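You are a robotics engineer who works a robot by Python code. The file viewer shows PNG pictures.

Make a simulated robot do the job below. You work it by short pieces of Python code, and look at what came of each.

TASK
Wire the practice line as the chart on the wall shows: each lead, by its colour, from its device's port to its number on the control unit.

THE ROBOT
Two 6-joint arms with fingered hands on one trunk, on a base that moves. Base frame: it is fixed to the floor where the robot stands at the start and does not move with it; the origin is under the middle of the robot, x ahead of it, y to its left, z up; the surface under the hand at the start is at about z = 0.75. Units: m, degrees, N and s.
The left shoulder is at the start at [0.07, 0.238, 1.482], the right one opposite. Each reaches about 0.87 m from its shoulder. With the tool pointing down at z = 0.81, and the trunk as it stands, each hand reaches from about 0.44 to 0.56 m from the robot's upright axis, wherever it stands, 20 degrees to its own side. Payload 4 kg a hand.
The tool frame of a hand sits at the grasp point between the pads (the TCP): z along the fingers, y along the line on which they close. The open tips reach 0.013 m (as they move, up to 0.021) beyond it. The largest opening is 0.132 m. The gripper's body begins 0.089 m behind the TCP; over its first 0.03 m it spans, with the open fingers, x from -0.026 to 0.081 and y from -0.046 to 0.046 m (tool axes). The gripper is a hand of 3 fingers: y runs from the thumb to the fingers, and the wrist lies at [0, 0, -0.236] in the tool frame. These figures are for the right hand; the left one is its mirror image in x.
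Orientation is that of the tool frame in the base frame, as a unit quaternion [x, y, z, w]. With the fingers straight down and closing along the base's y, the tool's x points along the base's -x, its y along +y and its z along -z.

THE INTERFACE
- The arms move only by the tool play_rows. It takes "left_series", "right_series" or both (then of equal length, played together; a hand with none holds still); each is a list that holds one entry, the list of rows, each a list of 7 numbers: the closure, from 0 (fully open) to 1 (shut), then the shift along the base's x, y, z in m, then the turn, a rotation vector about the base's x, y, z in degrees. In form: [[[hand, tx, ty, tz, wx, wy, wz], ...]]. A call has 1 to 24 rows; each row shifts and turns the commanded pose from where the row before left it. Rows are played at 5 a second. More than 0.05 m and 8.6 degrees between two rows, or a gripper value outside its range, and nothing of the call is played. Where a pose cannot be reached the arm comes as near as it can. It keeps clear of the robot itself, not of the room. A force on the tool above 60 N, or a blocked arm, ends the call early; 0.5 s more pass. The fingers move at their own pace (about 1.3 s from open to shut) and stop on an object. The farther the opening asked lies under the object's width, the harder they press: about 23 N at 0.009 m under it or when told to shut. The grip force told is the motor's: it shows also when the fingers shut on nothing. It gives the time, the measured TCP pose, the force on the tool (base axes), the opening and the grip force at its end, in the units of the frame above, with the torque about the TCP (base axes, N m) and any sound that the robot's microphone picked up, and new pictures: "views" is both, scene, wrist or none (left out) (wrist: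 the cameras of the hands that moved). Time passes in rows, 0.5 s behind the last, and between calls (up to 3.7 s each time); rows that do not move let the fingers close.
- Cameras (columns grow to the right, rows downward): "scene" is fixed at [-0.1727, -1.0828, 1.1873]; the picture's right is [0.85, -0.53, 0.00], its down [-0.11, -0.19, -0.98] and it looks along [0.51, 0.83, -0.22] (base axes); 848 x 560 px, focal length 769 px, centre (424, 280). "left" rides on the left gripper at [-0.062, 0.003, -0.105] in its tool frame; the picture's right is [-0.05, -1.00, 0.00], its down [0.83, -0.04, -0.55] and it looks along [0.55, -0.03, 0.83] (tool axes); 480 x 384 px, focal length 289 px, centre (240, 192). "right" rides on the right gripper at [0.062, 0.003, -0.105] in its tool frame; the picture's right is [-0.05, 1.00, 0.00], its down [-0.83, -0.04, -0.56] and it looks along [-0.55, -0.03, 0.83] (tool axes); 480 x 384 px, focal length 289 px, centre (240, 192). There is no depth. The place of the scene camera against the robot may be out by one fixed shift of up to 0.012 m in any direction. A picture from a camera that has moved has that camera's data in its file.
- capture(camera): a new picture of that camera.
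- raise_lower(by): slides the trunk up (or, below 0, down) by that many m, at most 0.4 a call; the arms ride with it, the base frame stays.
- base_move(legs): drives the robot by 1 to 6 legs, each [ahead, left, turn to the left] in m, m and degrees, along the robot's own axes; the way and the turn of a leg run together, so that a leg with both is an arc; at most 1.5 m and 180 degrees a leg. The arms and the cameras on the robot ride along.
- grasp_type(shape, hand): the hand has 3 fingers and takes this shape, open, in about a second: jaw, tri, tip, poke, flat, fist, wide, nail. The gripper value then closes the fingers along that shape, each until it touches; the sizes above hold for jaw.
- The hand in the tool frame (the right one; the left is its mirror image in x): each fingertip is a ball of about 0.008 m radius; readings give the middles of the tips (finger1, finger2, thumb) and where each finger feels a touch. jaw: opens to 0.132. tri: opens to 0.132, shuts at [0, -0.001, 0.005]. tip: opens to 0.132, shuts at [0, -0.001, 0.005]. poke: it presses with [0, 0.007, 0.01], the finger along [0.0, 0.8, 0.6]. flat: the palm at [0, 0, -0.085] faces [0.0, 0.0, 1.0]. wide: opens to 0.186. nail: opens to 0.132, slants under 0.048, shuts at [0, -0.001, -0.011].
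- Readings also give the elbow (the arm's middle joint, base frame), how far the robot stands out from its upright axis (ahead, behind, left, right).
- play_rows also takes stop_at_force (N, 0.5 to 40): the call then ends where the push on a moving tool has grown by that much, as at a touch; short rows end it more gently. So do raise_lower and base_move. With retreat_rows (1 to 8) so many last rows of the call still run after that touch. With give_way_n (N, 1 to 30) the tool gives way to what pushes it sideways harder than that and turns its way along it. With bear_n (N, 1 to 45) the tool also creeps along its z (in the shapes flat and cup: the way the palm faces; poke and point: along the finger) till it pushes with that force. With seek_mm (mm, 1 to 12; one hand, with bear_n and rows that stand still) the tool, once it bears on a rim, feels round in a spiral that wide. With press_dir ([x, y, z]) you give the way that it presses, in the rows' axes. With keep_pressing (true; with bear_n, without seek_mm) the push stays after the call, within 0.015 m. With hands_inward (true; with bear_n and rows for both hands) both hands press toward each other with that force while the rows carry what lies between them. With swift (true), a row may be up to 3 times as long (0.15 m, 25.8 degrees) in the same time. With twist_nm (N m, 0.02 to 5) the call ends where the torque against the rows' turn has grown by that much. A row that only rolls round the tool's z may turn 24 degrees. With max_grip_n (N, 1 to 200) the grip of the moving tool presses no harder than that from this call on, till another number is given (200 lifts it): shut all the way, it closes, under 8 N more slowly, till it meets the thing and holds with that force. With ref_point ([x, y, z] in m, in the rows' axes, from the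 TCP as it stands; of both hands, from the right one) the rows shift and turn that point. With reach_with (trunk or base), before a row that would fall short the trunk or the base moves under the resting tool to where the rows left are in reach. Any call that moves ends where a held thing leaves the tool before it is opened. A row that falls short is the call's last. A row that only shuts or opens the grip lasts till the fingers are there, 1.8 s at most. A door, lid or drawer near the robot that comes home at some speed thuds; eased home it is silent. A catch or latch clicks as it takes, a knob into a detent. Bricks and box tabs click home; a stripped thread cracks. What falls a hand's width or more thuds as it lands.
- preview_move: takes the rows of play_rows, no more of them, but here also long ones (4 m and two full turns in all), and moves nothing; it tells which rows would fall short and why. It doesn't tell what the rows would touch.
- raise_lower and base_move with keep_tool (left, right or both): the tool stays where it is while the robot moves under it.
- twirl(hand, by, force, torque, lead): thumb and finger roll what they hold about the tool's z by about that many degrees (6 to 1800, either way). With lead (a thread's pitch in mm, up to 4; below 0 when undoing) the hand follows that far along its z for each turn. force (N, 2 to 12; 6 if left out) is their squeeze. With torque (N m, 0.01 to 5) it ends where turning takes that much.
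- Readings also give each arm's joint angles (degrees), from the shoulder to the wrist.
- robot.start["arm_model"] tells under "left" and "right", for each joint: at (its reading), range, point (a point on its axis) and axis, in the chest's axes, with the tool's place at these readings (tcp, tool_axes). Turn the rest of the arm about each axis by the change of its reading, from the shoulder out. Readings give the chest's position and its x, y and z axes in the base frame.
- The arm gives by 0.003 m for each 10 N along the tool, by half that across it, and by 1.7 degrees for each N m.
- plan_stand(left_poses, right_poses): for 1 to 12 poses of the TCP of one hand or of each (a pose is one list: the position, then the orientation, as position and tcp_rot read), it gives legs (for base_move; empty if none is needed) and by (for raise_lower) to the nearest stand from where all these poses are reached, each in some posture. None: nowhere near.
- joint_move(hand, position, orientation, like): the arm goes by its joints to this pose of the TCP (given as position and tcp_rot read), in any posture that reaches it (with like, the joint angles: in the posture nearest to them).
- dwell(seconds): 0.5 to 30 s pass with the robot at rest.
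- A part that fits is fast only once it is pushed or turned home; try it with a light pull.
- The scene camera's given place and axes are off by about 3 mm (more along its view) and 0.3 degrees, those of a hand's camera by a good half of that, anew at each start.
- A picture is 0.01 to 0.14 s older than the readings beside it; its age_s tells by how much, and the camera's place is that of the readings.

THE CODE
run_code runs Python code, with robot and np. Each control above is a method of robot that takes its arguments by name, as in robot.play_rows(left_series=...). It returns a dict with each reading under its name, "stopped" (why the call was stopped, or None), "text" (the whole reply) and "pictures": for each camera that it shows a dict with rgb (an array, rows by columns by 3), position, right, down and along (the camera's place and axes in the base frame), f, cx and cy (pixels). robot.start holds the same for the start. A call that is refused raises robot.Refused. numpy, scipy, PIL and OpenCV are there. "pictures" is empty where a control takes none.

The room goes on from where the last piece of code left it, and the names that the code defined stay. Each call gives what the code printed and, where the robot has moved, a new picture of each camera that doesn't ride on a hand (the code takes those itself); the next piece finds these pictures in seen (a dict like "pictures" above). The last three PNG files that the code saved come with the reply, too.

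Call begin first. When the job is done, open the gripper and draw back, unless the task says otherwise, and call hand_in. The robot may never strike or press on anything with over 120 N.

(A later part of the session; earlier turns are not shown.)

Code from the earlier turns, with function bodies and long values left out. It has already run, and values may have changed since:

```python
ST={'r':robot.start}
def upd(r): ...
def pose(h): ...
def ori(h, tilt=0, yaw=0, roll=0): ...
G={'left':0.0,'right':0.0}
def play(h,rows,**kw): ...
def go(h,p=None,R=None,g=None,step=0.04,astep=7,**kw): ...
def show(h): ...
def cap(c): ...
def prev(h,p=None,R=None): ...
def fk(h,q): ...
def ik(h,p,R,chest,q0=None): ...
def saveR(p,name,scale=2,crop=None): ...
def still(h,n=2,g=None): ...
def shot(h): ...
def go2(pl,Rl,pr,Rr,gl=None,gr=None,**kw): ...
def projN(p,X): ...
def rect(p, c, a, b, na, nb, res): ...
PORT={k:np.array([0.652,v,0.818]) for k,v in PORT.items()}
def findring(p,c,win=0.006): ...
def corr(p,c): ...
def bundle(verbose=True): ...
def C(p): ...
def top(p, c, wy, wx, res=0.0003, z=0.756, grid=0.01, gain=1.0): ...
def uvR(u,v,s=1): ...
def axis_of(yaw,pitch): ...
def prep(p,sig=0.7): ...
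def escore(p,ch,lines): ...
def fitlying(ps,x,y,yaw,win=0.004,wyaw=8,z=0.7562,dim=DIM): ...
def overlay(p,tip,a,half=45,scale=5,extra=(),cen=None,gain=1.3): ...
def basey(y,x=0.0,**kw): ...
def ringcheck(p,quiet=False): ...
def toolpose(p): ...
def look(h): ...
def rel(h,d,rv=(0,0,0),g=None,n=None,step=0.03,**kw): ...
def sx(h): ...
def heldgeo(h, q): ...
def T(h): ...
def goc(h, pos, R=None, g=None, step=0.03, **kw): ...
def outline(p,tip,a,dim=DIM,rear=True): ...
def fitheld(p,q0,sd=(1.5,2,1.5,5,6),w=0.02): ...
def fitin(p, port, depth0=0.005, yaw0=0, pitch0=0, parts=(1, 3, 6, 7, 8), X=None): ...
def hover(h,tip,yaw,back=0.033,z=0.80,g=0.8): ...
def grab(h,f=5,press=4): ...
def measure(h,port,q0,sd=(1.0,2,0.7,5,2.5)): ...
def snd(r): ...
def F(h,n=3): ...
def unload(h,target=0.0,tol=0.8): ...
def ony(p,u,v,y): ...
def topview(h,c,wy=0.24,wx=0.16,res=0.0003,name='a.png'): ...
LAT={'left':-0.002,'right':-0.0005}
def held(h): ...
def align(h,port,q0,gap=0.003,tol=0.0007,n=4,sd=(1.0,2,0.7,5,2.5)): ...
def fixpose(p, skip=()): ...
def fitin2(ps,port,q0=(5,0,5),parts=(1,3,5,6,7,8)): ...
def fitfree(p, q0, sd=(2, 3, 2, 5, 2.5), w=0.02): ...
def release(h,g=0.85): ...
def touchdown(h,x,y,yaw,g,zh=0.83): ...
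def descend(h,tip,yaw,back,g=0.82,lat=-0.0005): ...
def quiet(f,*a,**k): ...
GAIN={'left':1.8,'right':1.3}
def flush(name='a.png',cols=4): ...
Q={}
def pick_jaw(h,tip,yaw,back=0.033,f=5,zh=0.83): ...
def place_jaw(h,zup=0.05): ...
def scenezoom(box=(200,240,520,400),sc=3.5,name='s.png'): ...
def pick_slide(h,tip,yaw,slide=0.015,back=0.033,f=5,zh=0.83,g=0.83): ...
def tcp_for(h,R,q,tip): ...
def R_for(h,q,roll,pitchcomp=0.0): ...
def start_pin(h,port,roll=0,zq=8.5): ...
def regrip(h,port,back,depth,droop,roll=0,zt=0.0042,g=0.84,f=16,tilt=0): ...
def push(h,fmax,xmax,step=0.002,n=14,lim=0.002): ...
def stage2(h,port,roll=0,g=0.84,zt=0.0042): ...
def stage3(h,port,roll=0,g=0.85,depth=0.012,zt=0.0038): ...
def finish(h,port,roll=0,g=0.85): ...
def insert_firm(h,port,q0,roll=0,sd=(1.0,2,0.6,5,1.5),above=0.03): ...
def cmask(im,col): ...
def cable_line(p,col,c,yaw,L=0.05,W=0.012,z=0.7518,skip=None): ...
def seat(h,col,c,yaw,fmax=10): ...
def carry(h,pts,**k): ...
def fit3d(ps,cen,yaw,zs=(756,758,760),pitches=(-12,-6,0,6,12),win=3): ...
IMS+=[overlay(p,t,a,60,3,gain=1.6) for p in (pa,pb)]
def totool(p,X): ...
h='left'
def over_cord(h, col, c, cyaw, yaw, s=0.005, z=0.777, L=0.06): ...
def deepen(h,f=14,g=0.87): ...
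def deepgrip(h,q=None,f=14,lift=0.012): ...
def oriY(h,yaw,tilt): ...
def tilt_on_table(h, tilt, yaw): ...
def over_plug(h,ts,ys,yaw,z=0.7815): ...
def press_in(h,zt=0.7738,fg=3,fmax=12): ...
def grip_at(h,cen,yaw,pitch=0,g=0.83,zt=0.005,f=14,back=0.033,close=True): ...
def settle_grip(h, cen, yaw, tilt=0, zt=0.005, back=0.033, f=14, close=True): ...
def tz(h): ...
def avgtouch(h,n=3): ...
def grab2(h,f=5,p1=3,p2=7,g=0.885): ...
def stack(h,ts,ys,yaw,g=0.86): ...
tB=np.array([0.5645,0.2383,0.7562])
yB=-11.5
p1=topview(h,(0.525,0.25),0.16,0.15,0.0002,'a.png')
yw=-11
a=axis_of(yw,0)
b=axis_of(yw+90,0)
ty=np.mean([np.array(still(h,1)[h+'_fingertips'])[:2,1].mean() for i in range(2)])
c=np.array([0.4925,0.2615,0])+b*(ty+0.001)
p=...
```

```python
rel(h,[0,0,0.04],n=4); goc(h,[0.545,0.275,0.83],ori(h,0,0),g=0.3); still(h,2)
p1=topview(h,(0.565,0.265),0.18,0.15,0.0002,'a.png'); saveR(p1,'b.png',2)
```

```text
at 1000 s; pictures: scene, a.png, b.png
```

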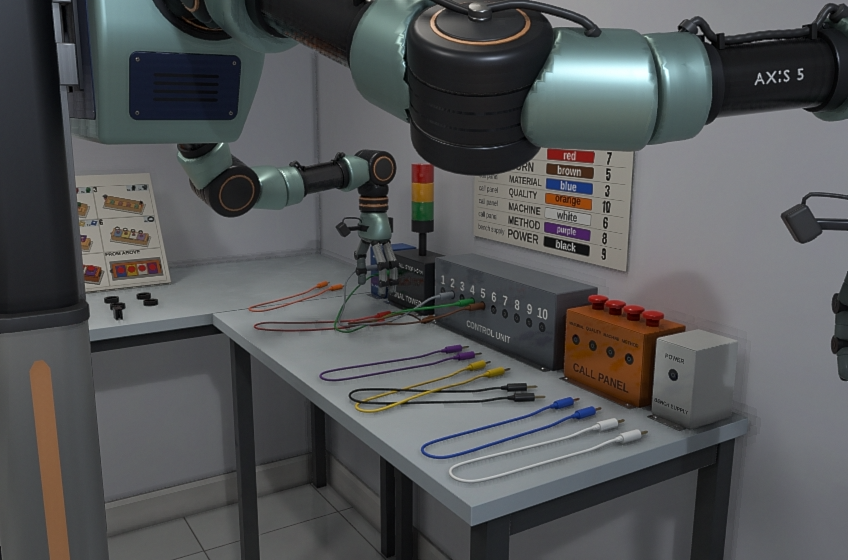

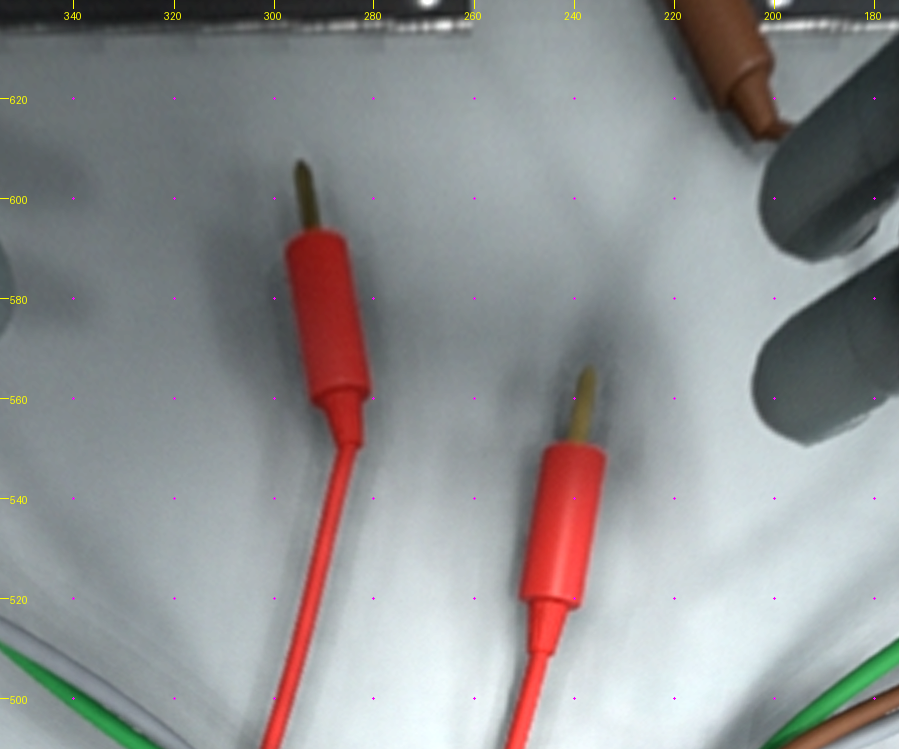

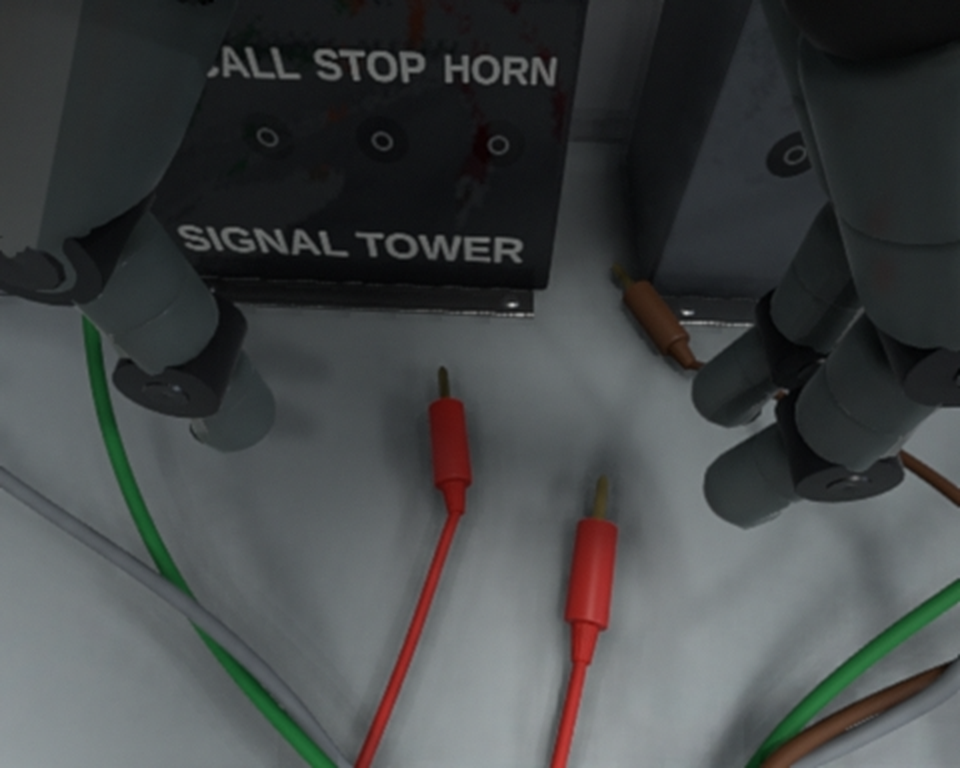

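```python
def pick2(h,tip,yaw,f=4.5,zh=0.81,back=0.033,g=0.82):
    p,tip,yaw=hover(h,tip,yaw,back,z=zh,g=0.78)
    tip,yaw=descend(h,tip,yaw,back,g=g,lat=LAT[h])
    quiet(grab2,h,f)
    rel(h,[0,0,0.010],n=3); still(h,1)
    p=look(h); q,t,a,s=fitheld(p,[back*1000,LAT[h]*1000,8,-1,0],sd=(1.5,2,1.0,5,2.5)); Q[h]=q
    IMS.append(overlay(p,t,a,75,2.4,gain=GAIN[h])); print('held',held(h),np.round(q,1),round(s,2),tz(h),ST['r'][h+'_gripper_width'])
    if not held(h): raise RuntimeError('not picked')
    return tip,yaw
def above(h,ts,ys,yaw):
    cs=np.array(ts)-axis_of(ys,0)*0.033; R=ori(h,0,yaw)
    t0,a0=heldgeo(h,Q[h]); P=cs-R.apply(t0-a0*0.033); P[2]=0.7815
    p=look(h); rel(h,[0,0,0.782-p['tcp'][2]],step=0.004)
    if not held(h): raise RuntimeError('plug lost on the lift')
    goc(h,P,R,step=0.007); still(h,1)
    if not held(h): raise RuntimeError('plug lost on the way')
    for i in range(2):
        p=look(h); e=P-p['tcp']
        if np.hypot(e[0],e[1])<0.0009: break
        rel(h,e,n=1); still(h,1)
    p=look(h); print('  over',np.round((P-p['tcp'])*1000,1),held(h),tz(h),ST['r'][h+'_gripper_width'])
    q,t,a,s=fitheld(p,Q[h]); IMS.append(overlay(p,t,a,75,2.4,gain=GAIN[h]))
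    if not held(h) or ST['r'][h+'_gripper_width']<0.006: raise RuntimeError('plug lost over the support')
def press2(h,yaw,tilt=3,zt=0.7740,fg=3,fmax=11):
    rel(h,[0,0,0.7772-look(h)['tcp'][2]],n=2); k=0; ax=axis_of(yaw+90,0)
    for i in range(12):
        w=-ax*min(1.0,tilt-k) if k<tilt else ax*0; k+=1
        r=play(h,[[1,0,0,-0.0012,*map(float,w)]]+[[1,0,0,0,0,0,0]]*2,max_grip_n=fg,ref_point=[0,0,-0.007]); p=look(h); f=r[h+'_mean force']
        print('   press',np.round(p['tcp'],4),f,r[h+'_gripper_force'],r[h+'_gripper_width'],tz(h))
        if p['tcp'][2]<zt+0.0004 or f[2]>fmax or not held(h): break
    q,t,a,s=fitheld(p,[Q[h][0],Q[h][1],5.5,Q[h][3],-tilt],sd=(1.5,2,2,5,3)); IMS.append(overlay(p,t,a,75,2.4,gain=GAIN[h])); print('  ',np.round(q,1),round(s,2))
    return q,f
tB,yB,s=fitlying([p1],0.5665,0.2368,-10); print(tB,yB,s)
try:
    play(h,[[0.78,0,0,0,0,0,0]]*3)
    pick2(h,(0.608,0.2945,0.756),10)
    above(h,tB,yB,yB+3)
    q,f=press2(h,yB+3)
finally: flush()
```

```text
[0.5663 0.237  0.7562] -9.73692417117458 6.144743919372559
hover fit [0.6052 0.2959 0.7562] 9.7 6.01
fit [0.6058 0.2974 0.7562] 9.8 5.56 corr [0.1 1.9]
held True [30.9 -2.   8.1  0.6  0.8] 5.12 [6.8, 6.5, 7.2] 0.0082
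STOPPED stopped in row 3 (left hand): the held thing left the tool; the commanded pose is now the measured one
Traceback (most recent call last):
  File "code112", line 37, in <module>
    above(h,tB,yB,yB+3)
    ~~~~~^^^^^^^^^^^^^^
  File "code112", line 14, in above
    if not held(h): raise RuntimeError('plug lost on the lift')
                    ^^^^^^^^^^^^^^^^^^^^^^^^^^^^^^^^^^^^^^^^^^^
RuntimeError: plug lost on the lift
at 1016 s; pictures: scene, a.png
```

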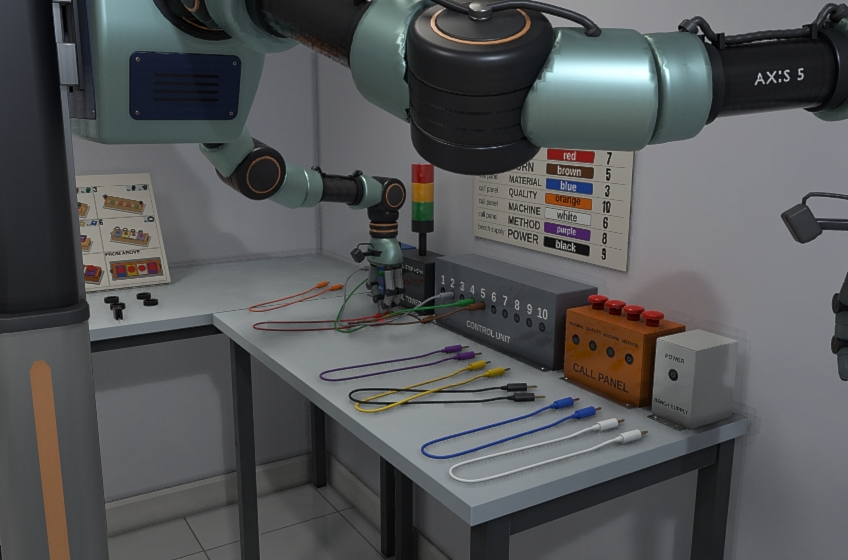

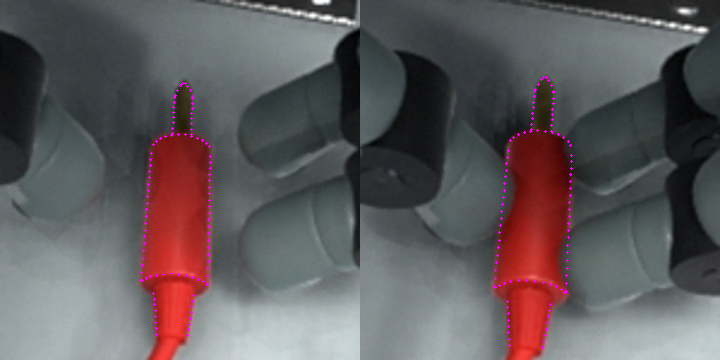

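```python
rel(h,[0,0,0.03],g=0.6,n=3); goc(h,[0.55,0.28,0.84],ori(h,0,0),g=0.3); still(h,2)
p1=topview(h,(0.565,0.275),0.18,0.15,0.0002,'a.png')
r=upd(robot.grasp_type(shape='nail',hand=h)); G[h]=0
for g in (0.7,0.8,0.85,0.9):
    play(h,[[g,0,0,0,0,0,0]]*6); print(g,T(h)); IMS.append(np.clip(look(h)['rgb'][::-1,::-1][0:384,48:432]*1.7,0,255).astype(np.uint8))
flush('b.png'); scenezoom((320,200,440,340),6)
```

```text
0.7 t=1023.4 p=[0.5496 0.2819 0.8392] F=[0.03, 0.01, -0.08] w=0.0399 gf=0.1 tips=[[28.5, -10.8], [27.3, -9.9], [-28.7, -11.9]] touch=None
0.8 t=1025.4 p=[0.5496 0.2819 0.8392] F=[-0.06, 0.13, 0.02] w=0.0267 gf=0.0 tips=[[21.7, -11.2], [21.0, -10.6], [-21.9, -12.2]] touch=None
0.85 t=1027.4 p=[0.5496 0.2819 0.8392] F=[-0.06, -0.05, -0.06] w=0.0198 gf=0.1 tips=[[18.2, -11.3], [17.6, -10.2], [-18.4, -12.1]] touch=None
0.9 t=1029.4 p=[0.5496 0.2819 0.8392] F=[0.07, 0.04, -0.04] w=0.0132 gf=0.0 tips=[[15.0, -10.6], [15.0, -10.4], [-15.7, -11.7]] touch=None
at 1029 s; pictures: scene, a.png, b.png, s.png
```

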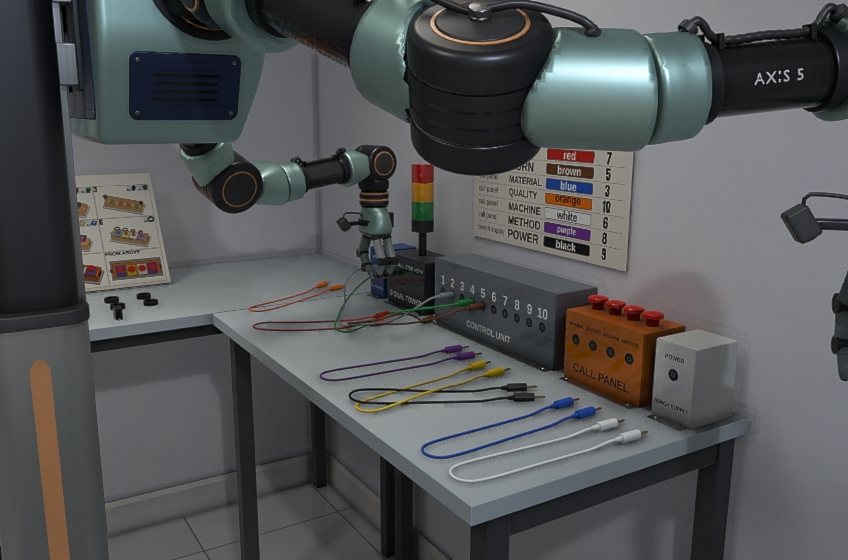

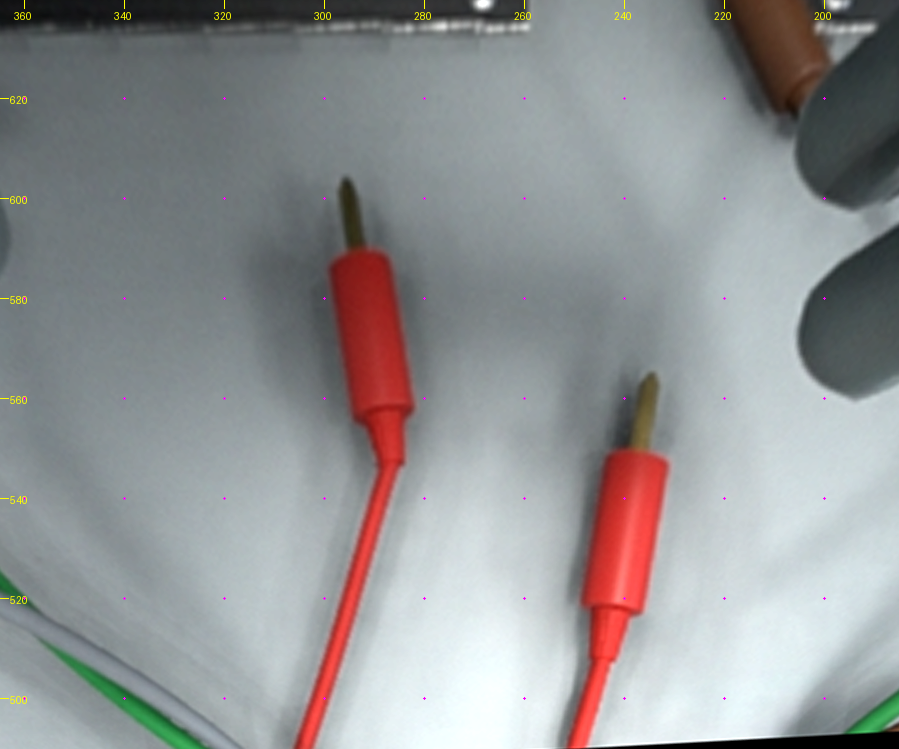

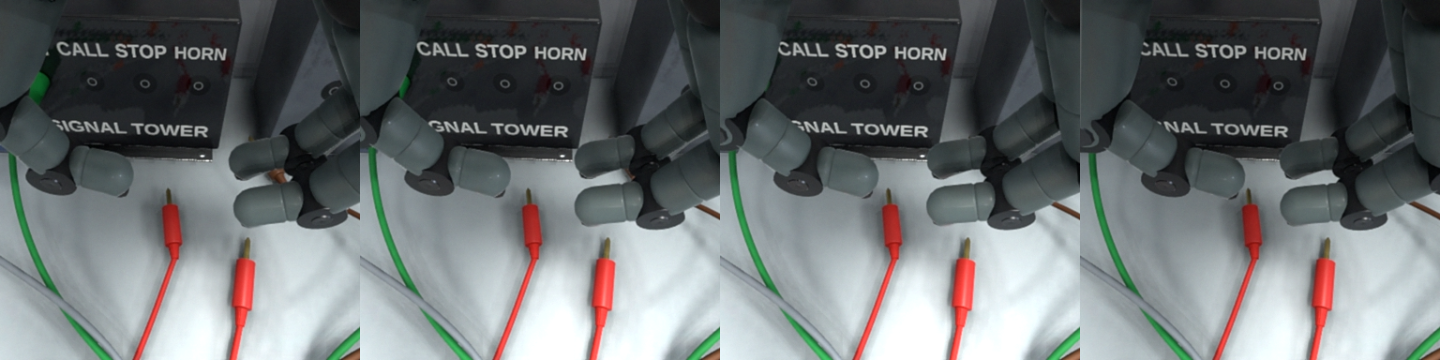

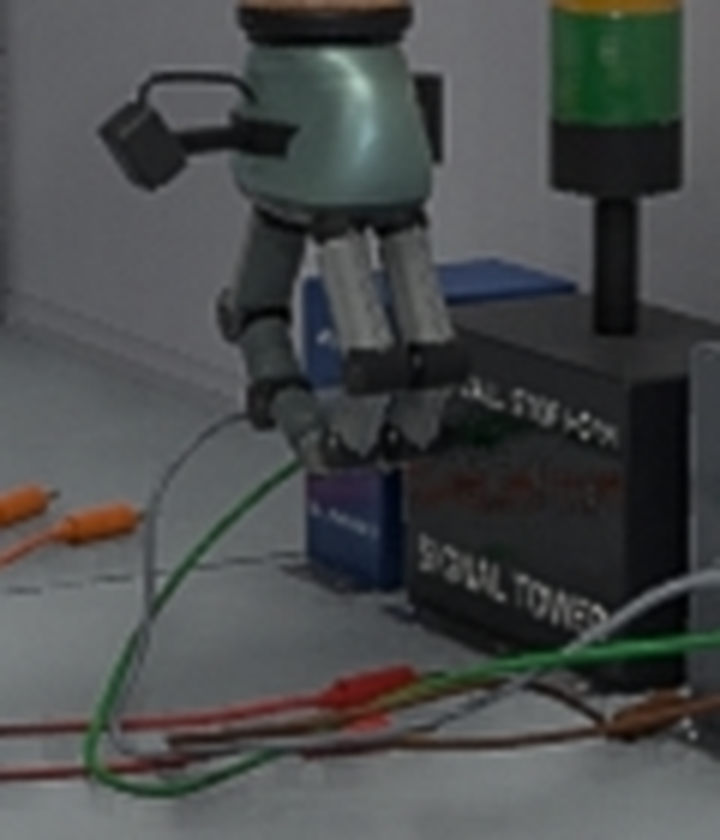

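```python
def pick_nail(h,tip,yaw,tilt=0,back=0.033,g=0.83,f=12,lat=-0.001,zh=0.80):
    tip=np.array(tip,float)
    for z,gg in ((zh,0.78),(0.762,g)):
        c=tip-axis_of(yaw,0)*back; R=ori(h,tilt,yaw); c=c-R.apply([0,lat,-0.009]); 
        r=goc(h,[c[0],c[1],z],R,g=gg,step=0.02 if z>0.79 else 0.008,**({} if z>0.79 else dict(stop_at_force=3))); still(h,2)
        if r['stopped']: raise RuntimeError('touch on the way down '+T(h))
        p=look(h); tip,yaw,s=fitlying([p],tip[0],tip[1],yaw,win=0.004,wyaw=4); print('  fit',tip,round(yaw,1),round(s,2))
    IMS.append(overlay(p,tip,axis_of(yaw,0),85,2.4,gain=GAIN[h]))
    if s<3: raise RuntimeError('plug not seen')
    R=ori(h,tilt,yaw); c=tip-axis_of(yaw,0)*back-R.apply([0,lat,-0.009])
    r=goc(h,[c[0],c[1],0.7525],R,step=0.004,stop_at_force=2.5)
    if not r['stopped']: r=quiet(rel,h,[0,0,-0.010],n=10,stop_at_force=2.0)
    p=look(h); print('  down',p['tcp'],T(h))
    if p['tcp'][2]>0.7508: raise RuntimeError('high touch')
    quiet(grab,h,f,3)
    rel(h,[0,0,0.012],n=3); still(h,1)
    p=look(h); q,t,a,s=fitheld(p,[back*1000,-2,-9.3,0,-tilt],sd=(1.5,2,1.0,5,2.5)); Q[h]=q
    IMS.append(overlay(p,t,a,85,2.4,gain=GAIN[h])); print('held',held(h),np.round(q,1),round(s,2),T(h))
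    if not held(h): raise RuntimeError('not picked')
    return q
try: q=pick_nail(h,(0.604,0.2957,0.756),9.5,tilt=2.5,back=0.034)
finally: flush()
```

```text
fit [0.6033 0.2961 0.7562] 9.3 6.12
  fit [0.6027 0.2976 0.7562] 9.5 5.57
  down [0.5696 0.2883 0.7469] t=1036.4 p=[0.5697 0.2892 0.7466] F=[0.7, 0.7, 0.8] w=0.0222 gf=0.1 tips=[[19.2, -10.9], [18.8, -10.3], [-19.7, -12.4]] touch=[[-0.0155, 0.0143, -0.0031], None, None]
held True [ 34.7  -2.8 -10.1  -0.   -1.1] 5.35 t=1039.8 p=[0.5682 0.2892 0.7579] F=[-0.19, 0.0, -0.26] w=0.0075 gf=11.7 tips=[[10.8, -11.0], [11.1, -10.8], [-14.7, -13.0]] touch=[[-12.6, 5.0, -11.4], [11.7, 4.4, -10.9], [-0.1, -7.1, -12.3]]
at 1040 s; pictures: scene, a.png
```

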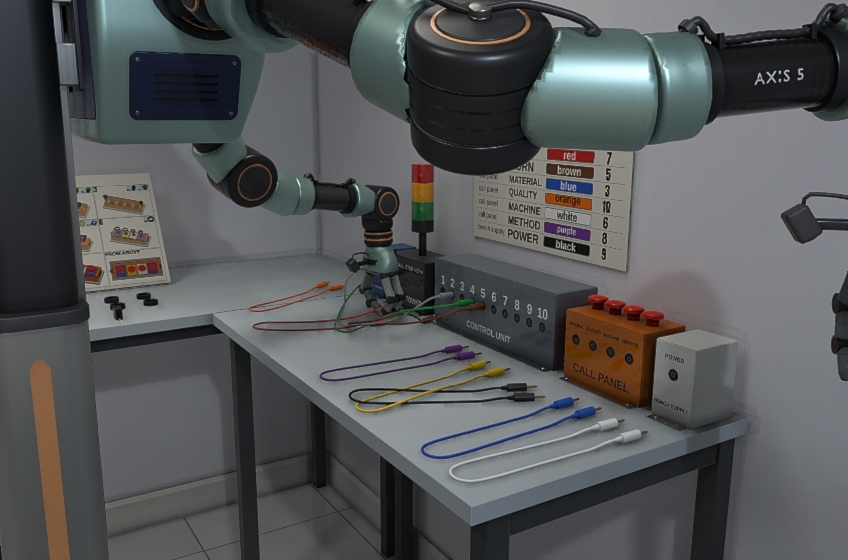

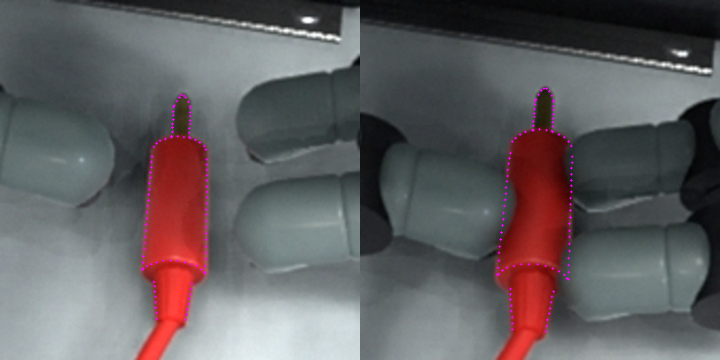

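```python
def approach(h,port,q0,roll=0,sd=(1.0,2,0.6,5,1.5),above=0.03,zmax=0.87):
    q0=np.array(q0,float); p=look(h)
    R=R_for(h,q0,roll,1.0); P=tcp_for(h,R,q0,PORT[port]-[0.009,0,0])
    goc(h,[P[0],P[1],P[2]+above],R,step=0.012)
    r=goc(h,P,R,step=0.008,stop_at_force=3)
    if r['stopped'] or not held(h): raise RuntimeError('approach '+T(h))
    p,q,t,a,X=align(h,port,q0,n=4,sd=sd,tol=0.0008); Q[h]=q
    if abs(a[1])>0.025:
        rel(h,[0,0,0],[0,0,-np.degrees(a[1])],n=1,ref_point=list(map(float,t-p['tcp']))); p,q,t,a,X=align(h,port,q,n=3,sd=sd,tol=0.0008)
    IMS.append(overlay(p,t,a,60,3,gain=GAIN[h],extra=[X])); return p,q,t,a,X
def enter(h,st,xmax=0.6285,fmax=6.0):
    p,q,t,a,X=st
    d=X-t; gap=d[0]; x0=p['tcp'][0]; d[0]=gap+0.001; rel(h,d,n=2)
    sn,f,x=push(h,fmax,xmax); p=look(h); dep=p['tcp'][0]-x0-gap; print('  depth',round(dep*1000,1))
    q2,t,a,s=fitheld(p,q); IMS.append(overlay(p,t,a,60,3,gain=GAIN[h])); print('  in hand',np.round(q2,1))
    return sn,dep-(q[0]-q2[0])/1000
carry(h,[(0.575,0.305,0.80,3),(0.59,0.312,0.815,0)],step=0.01)
q0=Q[h].copy(); q0[4]=-2
st=approach(h,'STOP',q0,above=0.005); flush(); scenezoom((350,150,470,330),5)
```

```text
align [ 34.8  -2.9 -10.3   0.3  -1.9] d [ 8.7 -0.5  1.6] ax [-0.6  0. ] 5.07 0.95
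  align [ 34.7  -2.9 -10.3   0.3  -2. ] d [2.2 0.4 0.9] ax [-0.6 -0.1] 5.13 0.84
  align [ 34.7  -2.9 -10.4   0.3  -2. ] d [ 2.2 -0.7  0.2] ax [-0.6 -0.1] 5.11 0.8
at 1049 s; pictures: scene, a.png, s.png
```

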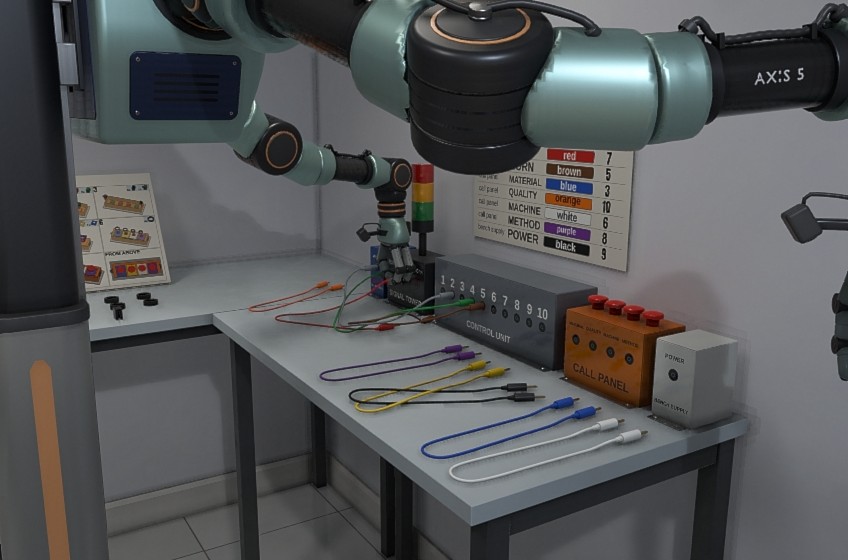

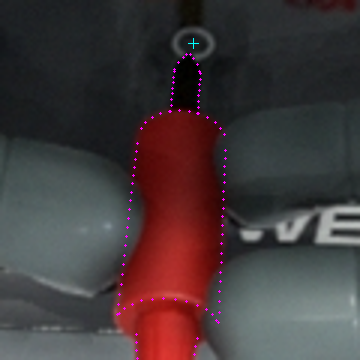

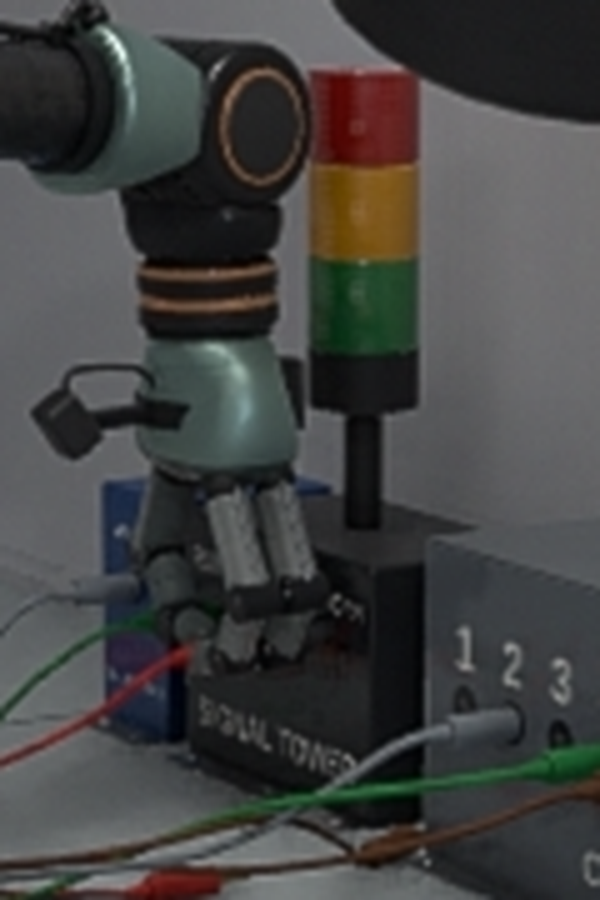

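```python
sn,dep=enter(h,st,xmax=0.6265); print(T(h),ST['r'][h+'_torque']); flush()
```

```text
push [-0.14  0.09  0.13] 0.6178 12.4 
   push [-0.39  0.22 -0.41] 0.6197 12.2 
   push [-1.05  0.21 -0.56] 0.6196 11.8 
   push [-3.47 -0.36  0.43] 0.6215 12.4 
   push [-3.35  0.   -0.21] 0.6253 12.4 
   push [-2.48  0.27 -0.16] 0.6269 11.8 
  depth 12.2
  in hand [ 34.2  -2.8 -10.9  -0.5  -1.5]
t=1056.7 p=[0.6269 0.3125 0.8109] F=[-2.48, 0.27, -0.16] w=0.0071 gf=11.8 tips=[[11.9, -11.8], [11.4, -9.9], [-13.0, -12.9]] touch=[[-10.9, 4.0, -11.9], [11.7, 5.2, -11.5], [-0.2, -6.7, -13.4]] [-0.04, -0.03, 0.01]
at 1057 s; pictures: scene, a.png
```

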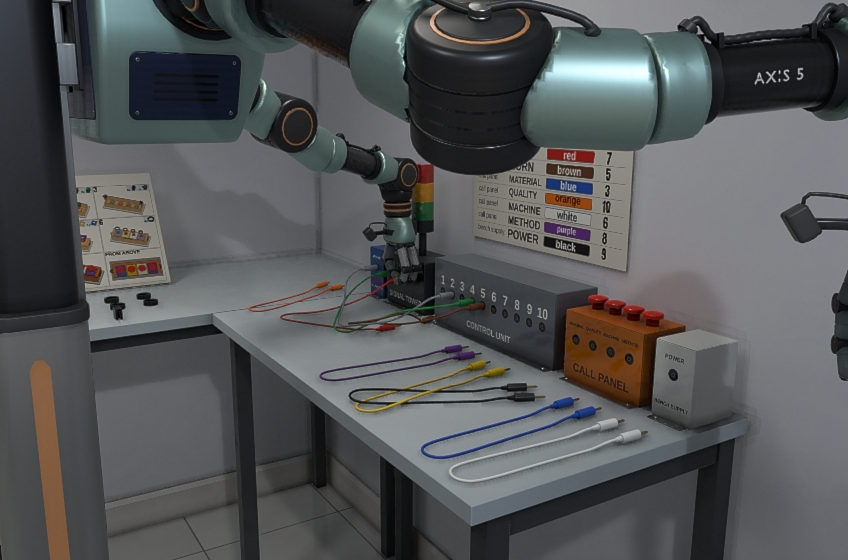

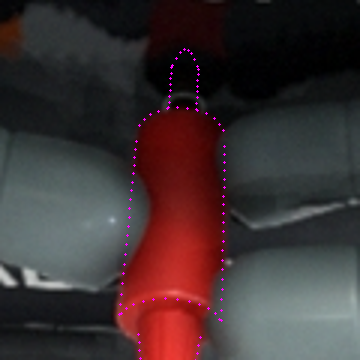

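```python
def stage3(h,port,roll=0,g=0.85,depth=0.012,zt=0.0038,tilt=0):
    regrip(h,port,0.0405,depth,1,roll,g=g,f=20,zt=zt,tilt=tilt)
    sn,f,x=push(h,20,0.631,lim=0.0015)
    if sn:
        rel(h,[0.003,0,0],n=2); f=F(h,2); p=look(h); print('  SNAP, seated',f,p['tcp'])
    return sn
unload(h,0,1.0)
sn=stage3(h,'STOP',g=0.85,depth=0.012,zt=-0.0105,tilt=2.5)
if sn: finish(h,'STOP',g=0.84)
flush()
```

```text
regrip [ 39.2  -2.5 -11.7   0.6  -1.5] 5.71 tcp [0.6212 0.3122 0.8103] e [-0.9 -0.5  1.5]
  regrip [ 40.3  -2.2 -12.4   0.5  -1.2] 5.54 tcp [0.6204 0.3136 0.8085] e [-0.1 -0.2 -0.3]
   t=1065.2 p=[0.6198 0.3128 0.8085] F=[-0.06, -0.17, 0.04] w=0.0066 gf=13.5 tips=[[7.8, -12.9], [10.6, -11.7], [-12.7, -12.9]] touch=[[-9.5, 2.7, -11.2], [11.7, 5.2, -10.8], [0.0, -7.1, -11.8]]
   push [-3.94 -0.67  0.42] 0.6192 20.0 
   push [-6.64 -0.05  1.32] 0.6194 20.0 
   push [-9.24 -0.44  1.62] 0.6222 19.9 
   push [-10.76  -0.47   0.71] 0.6235 19.8 
   push [-12.46  -0.15   2.75] 0.6253 20.6 
   push [-10.97  -0.07   1.97] 0.627 19.8 ['heard: snap']
  SNAP, seated [-11.35   1.36   1.95] [0.6273 0.3121 0.8091]
  final depth/yaw/pitch [18.5  2.2  3.4] 5.57
at 1085 s; pictures: scene, a.png
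```

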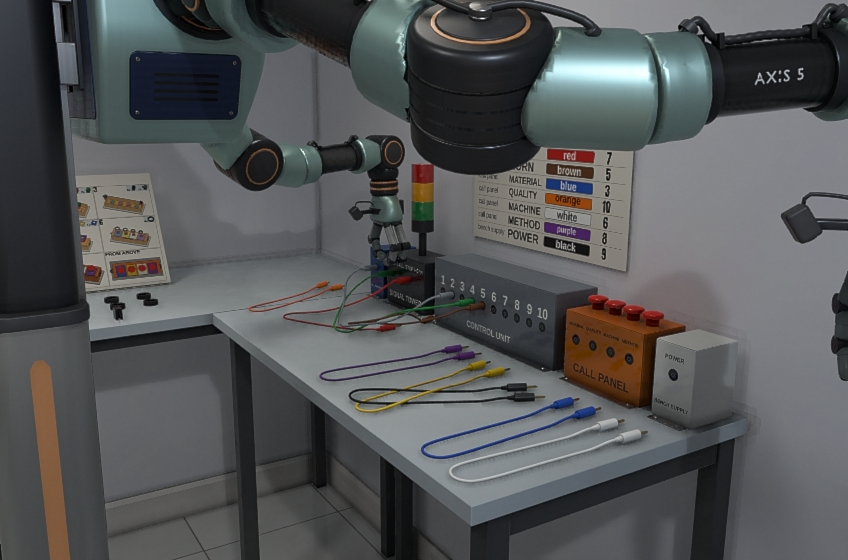

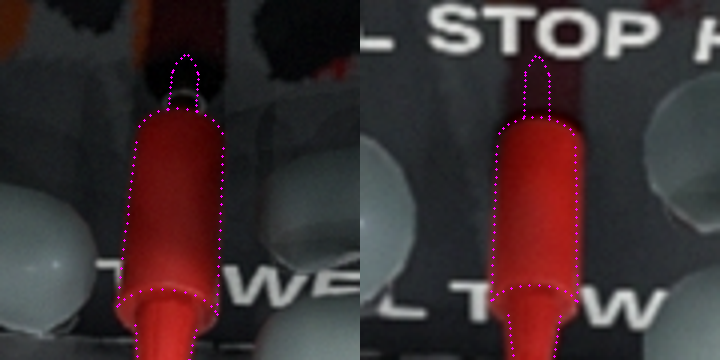

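```python
goc(h,[0.57,0.29,0.875],ori(h,0,0),g=0.5)
r=upd(robot.grasp_type(shape='jaw',hand=h)); G[h]=0
goc(h,[0.57,0.21,0.875],ori(h,0,0),g=0.0); still(h,1)
p1=topview(h,(0.575,0.21),0.24,0.20,0.0003); saveR(p1,'b.png',2)
goc(h,[0.57,0.17,0.875],ori(h,0,0),g=0.0); still(h,1); p3=look(h)
goc(h,[0.44,0.22,0.875],ori(h,0,0),g=0.0); still(h,2)
p2=look(h); saveR(p2,'c.png',2)
x,t,a,s=fit3d([p1,p2,p3],(0.636,0.212),22,zs=(756,758,760),pitches=(-12,-6,0,6),win=4.5); print(np.round(x,1),s,t)
```

```text
[633.9 211.5 757.   25.5  -0.4] 4.503861904144287 [0.6637 0.2258 0.7568]
at 1092 s; pictures: scene, a.png, b.png, c.png
```

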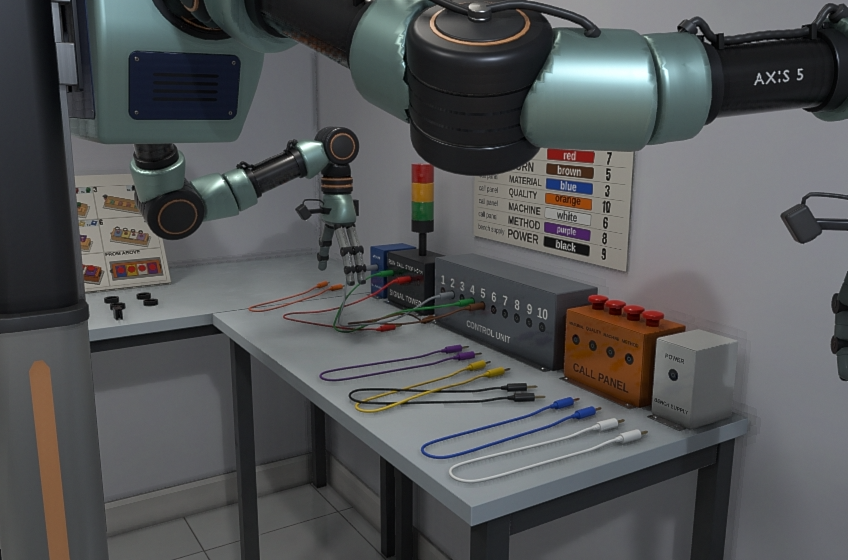

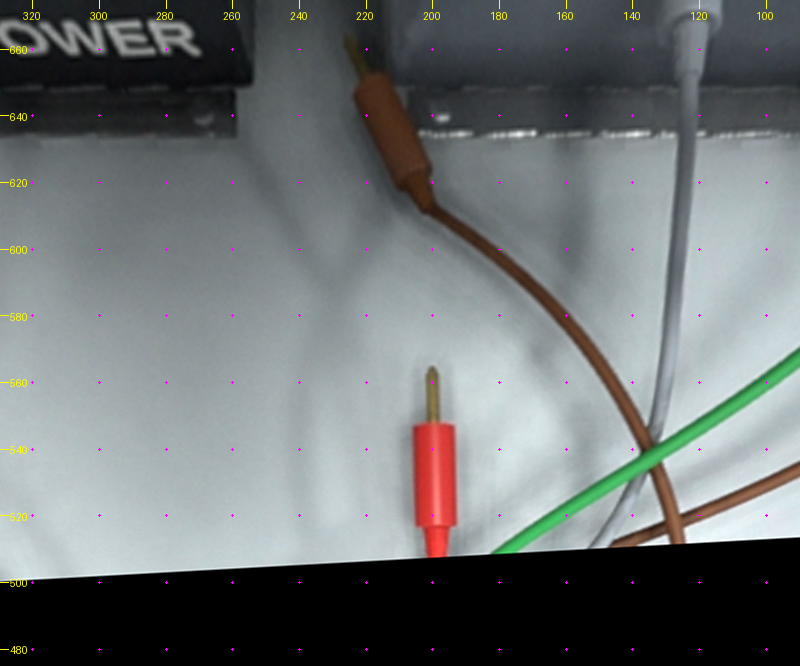

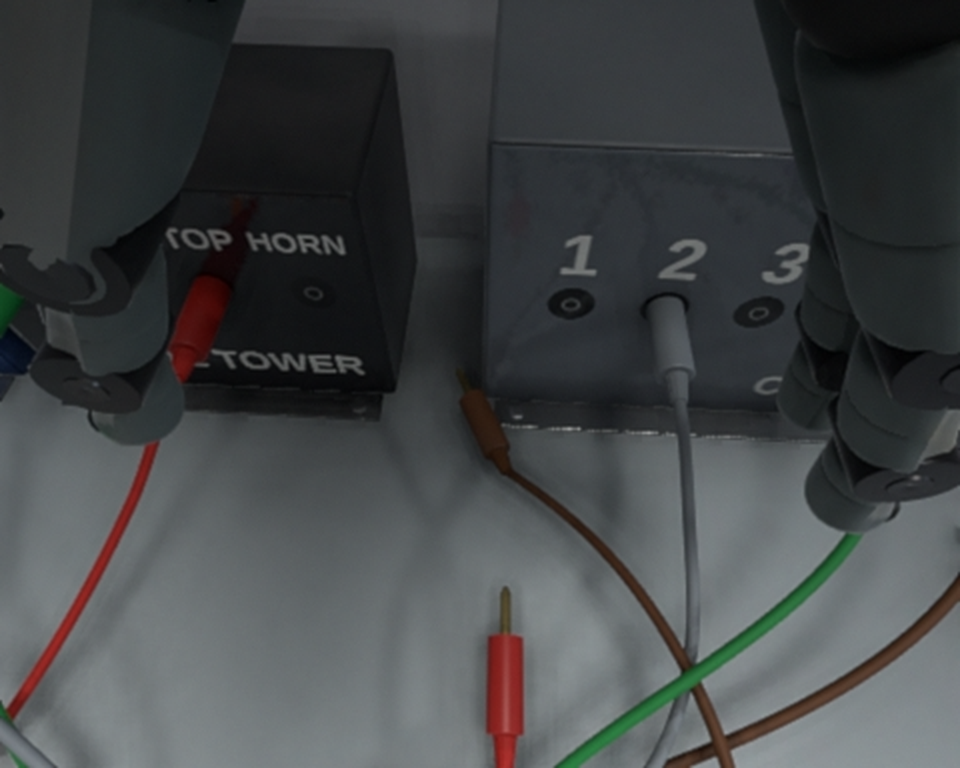

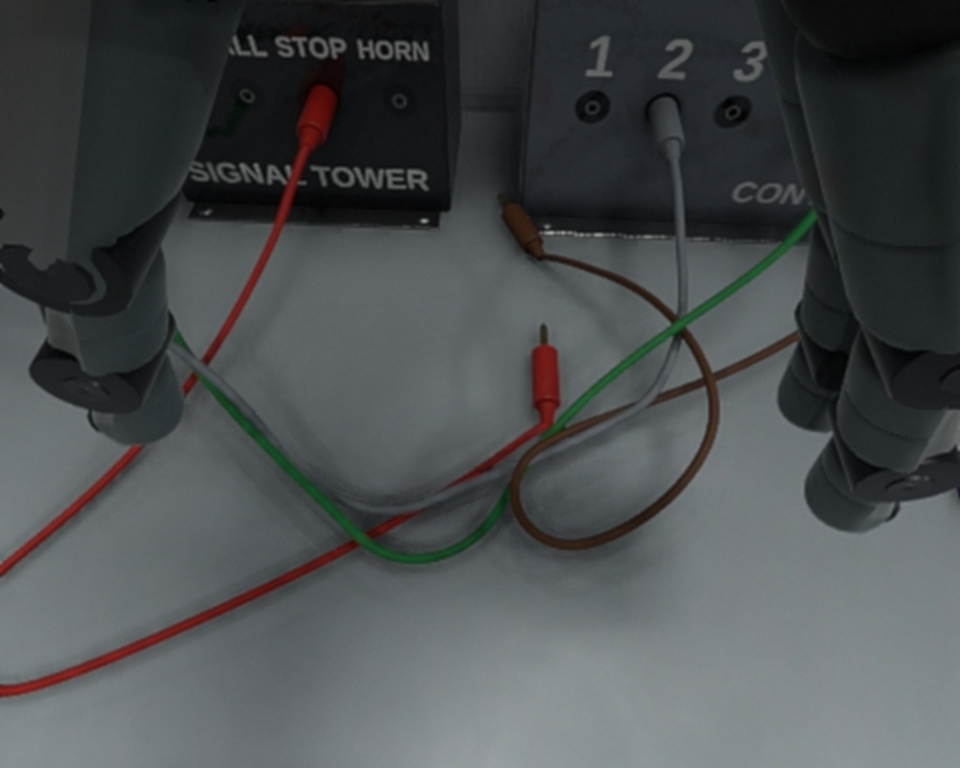

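```python
def down_slide(h,tip,yaw,slide=0.010,back=0.033,zh=0.83,g=0.83):
    p,tip,yaw=hover(h,tip,yaw,back-slide,z=zh,g=0.78)
    tip,yaw=descend(h,tip,yaw,back-slide,g=g,lat=LAT[h])
    if slide:
        a=axis_of(yaw,0); rel(h,[0,0,0.0008],n=1); rel(h,-a*(slide+0.002),step=0.004); rel(h,a*0.002,n=1)
        p=look(h); t2,y2,s=fitlying([p],*tip[:2],yaw,win=0.004,wyaw=4)
        e=p['R'].inv().apply(t2-axis_of(y2,0)*back-p['tcp']); e[2]=0; e[1]-=LAT[h]; print('after slide',np.round(e*1000,1),round(y2-yaw,1))
        IMS.append(overlay(p,t2,axis_of(y2,0),75,2.4,gain=GAIN[h]))
        rel(h,p['R'].apply(e),[0,0,y2-yaw],n=1); quiet(rel,h,[0,0,-0.005],n=6,stop_at_force=2.0); tip,yaw=t2,y2
    return tip,yaw
def low_pick(h,tip,yaw,slide=0,f=3.5,lift=0.005,zh=0.82,back=0.034,g=0.83):
    tip,yaw=down_slide(h,tip,yaw,slide,back,zh,g)
    quiet(grab2,h,f,3,5)
    rel(h,[0,0,lift+0.002],n=2); still(h,1)
    p=look(h); q,t,a,s=fitheld(p,[back*1000,LAT[h]*1000,8.3,-1,0],sd=(1.5,2,1.0,5,2.5)); Q[h]=q
    IMS.append(overlay(p,t,a,75,2.4,gain=GAIN[h])); print('held',held(h),np.round(q,1),round(s,2),tz(h),ST['r'][h+'_gripper_width'],p['tcp'])
    if not held(h): raise RuntimeError('not picked')
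    return tip,yaw
def low_put(h,up=0.05,g=0.84):
    quiet(rel,h,[0,0,-0.010],n=6,stop_at_force=1.5)
    play(h,[[g,0,0,0,0,0,0]]*2); rel(h,[0,0,up],step=0.015)
try:
    goc(h,[0.535,0.21,0.87],ori(h,0,0),g=0.78)
    low_pick(h,(0.565,0.200,0.756),0,slide=0.010,zh=0.83)
    carry(h,[(0.54,0.225,0.769,-12),(0.555,0.255,0.769,-20)],step=0.005)
    low_put(h); play(h,[[0.3,0,0,0,0,0,0]]*4); p1=topview(h,(0.565,0.245),0.20,0.16,0.0002,'b.png')
finally: flush()
```

```text
hover fit [0.5646 0.2012 0.7562] 1.4 6.08
fit [0.5662 0.1985 0.7562] 1.5 5.44 corr [0.2 2.2]
after slide [0.4 1.7 0. ] 0.1
held True [33.3 -1.8  8.  -0.3  0.7] 5.07 [7.8, 8.1, 6.4] 0.0069 [0.5307 0.1949 0.7697]
at 1121 s; pictures: scene, b.png, a.png
```

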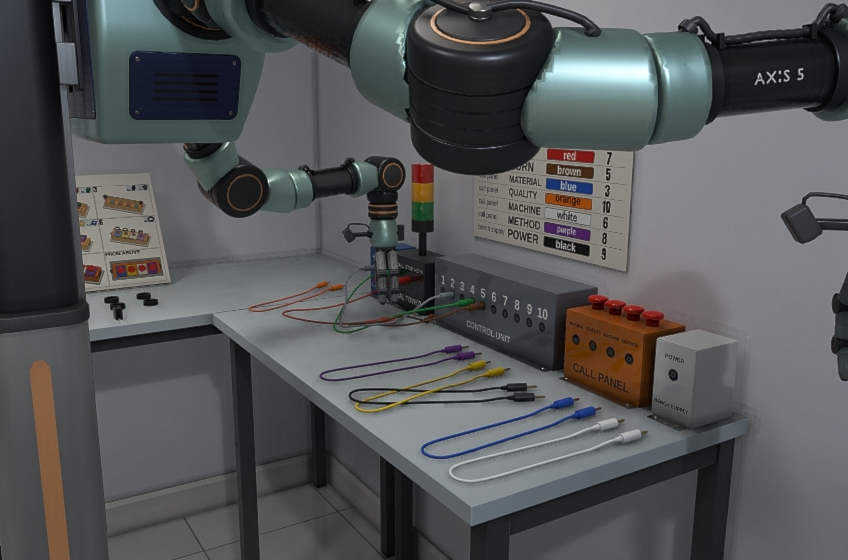

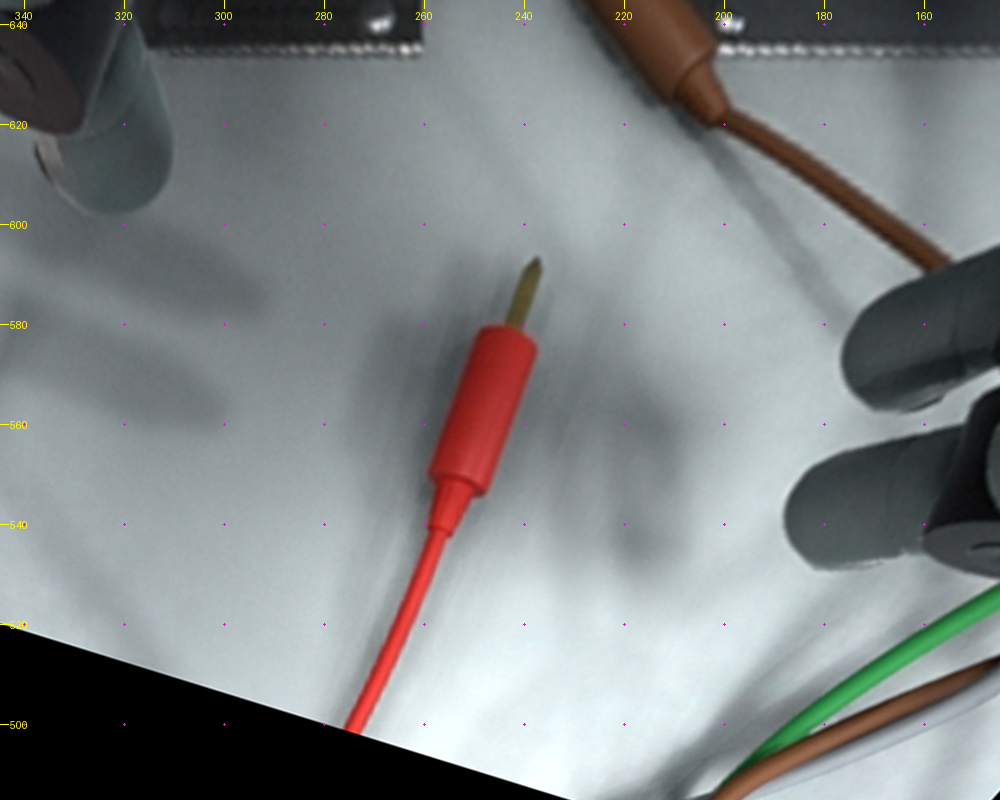

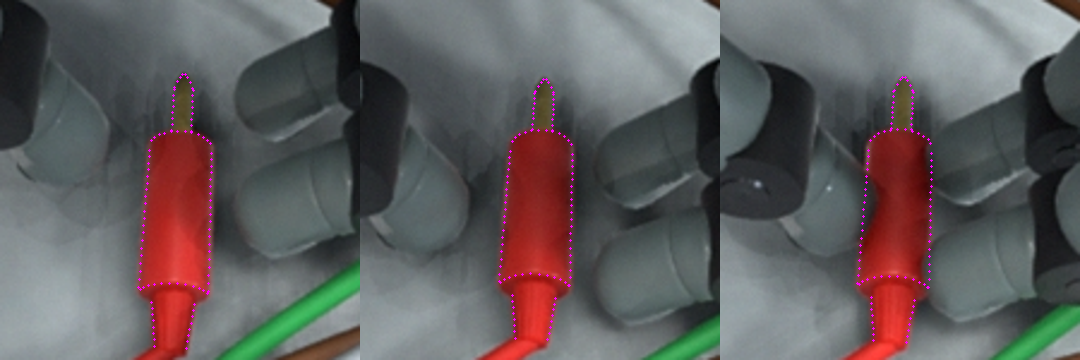

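```python
def shape(h,s,z=0.875):
    p=look(h)
    if p['tcp'][2]<z-0.01: rel(h,[0,0,z-p['tcp'][2]],step=0.02)
    upd(robot.grasp_type(shape=s,hand=h)); G[h]=0; SH[h]=s
SH={'left':'jaw','right':'jaw'}
play(h,[[0.7,0,0,0,0,0,0]]*3)
shape(h,'nail'); play(h,[[0.78,0,0,0,0,0,0]]*5)
try:
    q=pick_nail(h,(0.593,0.237,0.756),-19,tilt=1,back=0.034,zh=0.80)
    carry(h,[(0.545,0.24,0.80,-25),(0.52,0.20,0.83,-40),(0.47,0.14,0.84,-55)],shots=True,box=(230,240,550,400))
    p=look(h); saveR(p,'b.png',2); print(F(h))
finally: flush()
```

```text
fit [0.5915 0.2375 0.7562] -19.7 5.88
  fit [0.5923 0.2369 0.7562] -19.6 5.49
  down [0.561  0.2467 0.7465] t=1135.8 p=[0.5594 0.2471 0.7476] F=[0.9, -0.2, 0.6] w=0.0219 gf=0.0 tips=[[18.4, -11.3], [19.1, -10.6], [-19.7, -11.7]] touch=[[-0.0157, 0.015, -0.0031], None, [-0.0003, -0.0204, -0.0025]]
held True [34.  -2.6 -9.8 -2.5 -1. ] 5.2 t=1138.8 p=[0.5589 0.2489 0.7569] F=[0.22, 0.09, 0.03] w=0.0083 gf=12.5 tips=[[12.2, -11.8], [9.6, -10.8], [-14.2, -13.8]] touch=[[-12.3, 6.1, -10.4], [10.4, 4.8, -9.1], [-0.2, -7.9, -9.3]]
[-0.14  0.04 -0.19]
at 1146 s; pictures: scene, s.png, b.png, a.png
```

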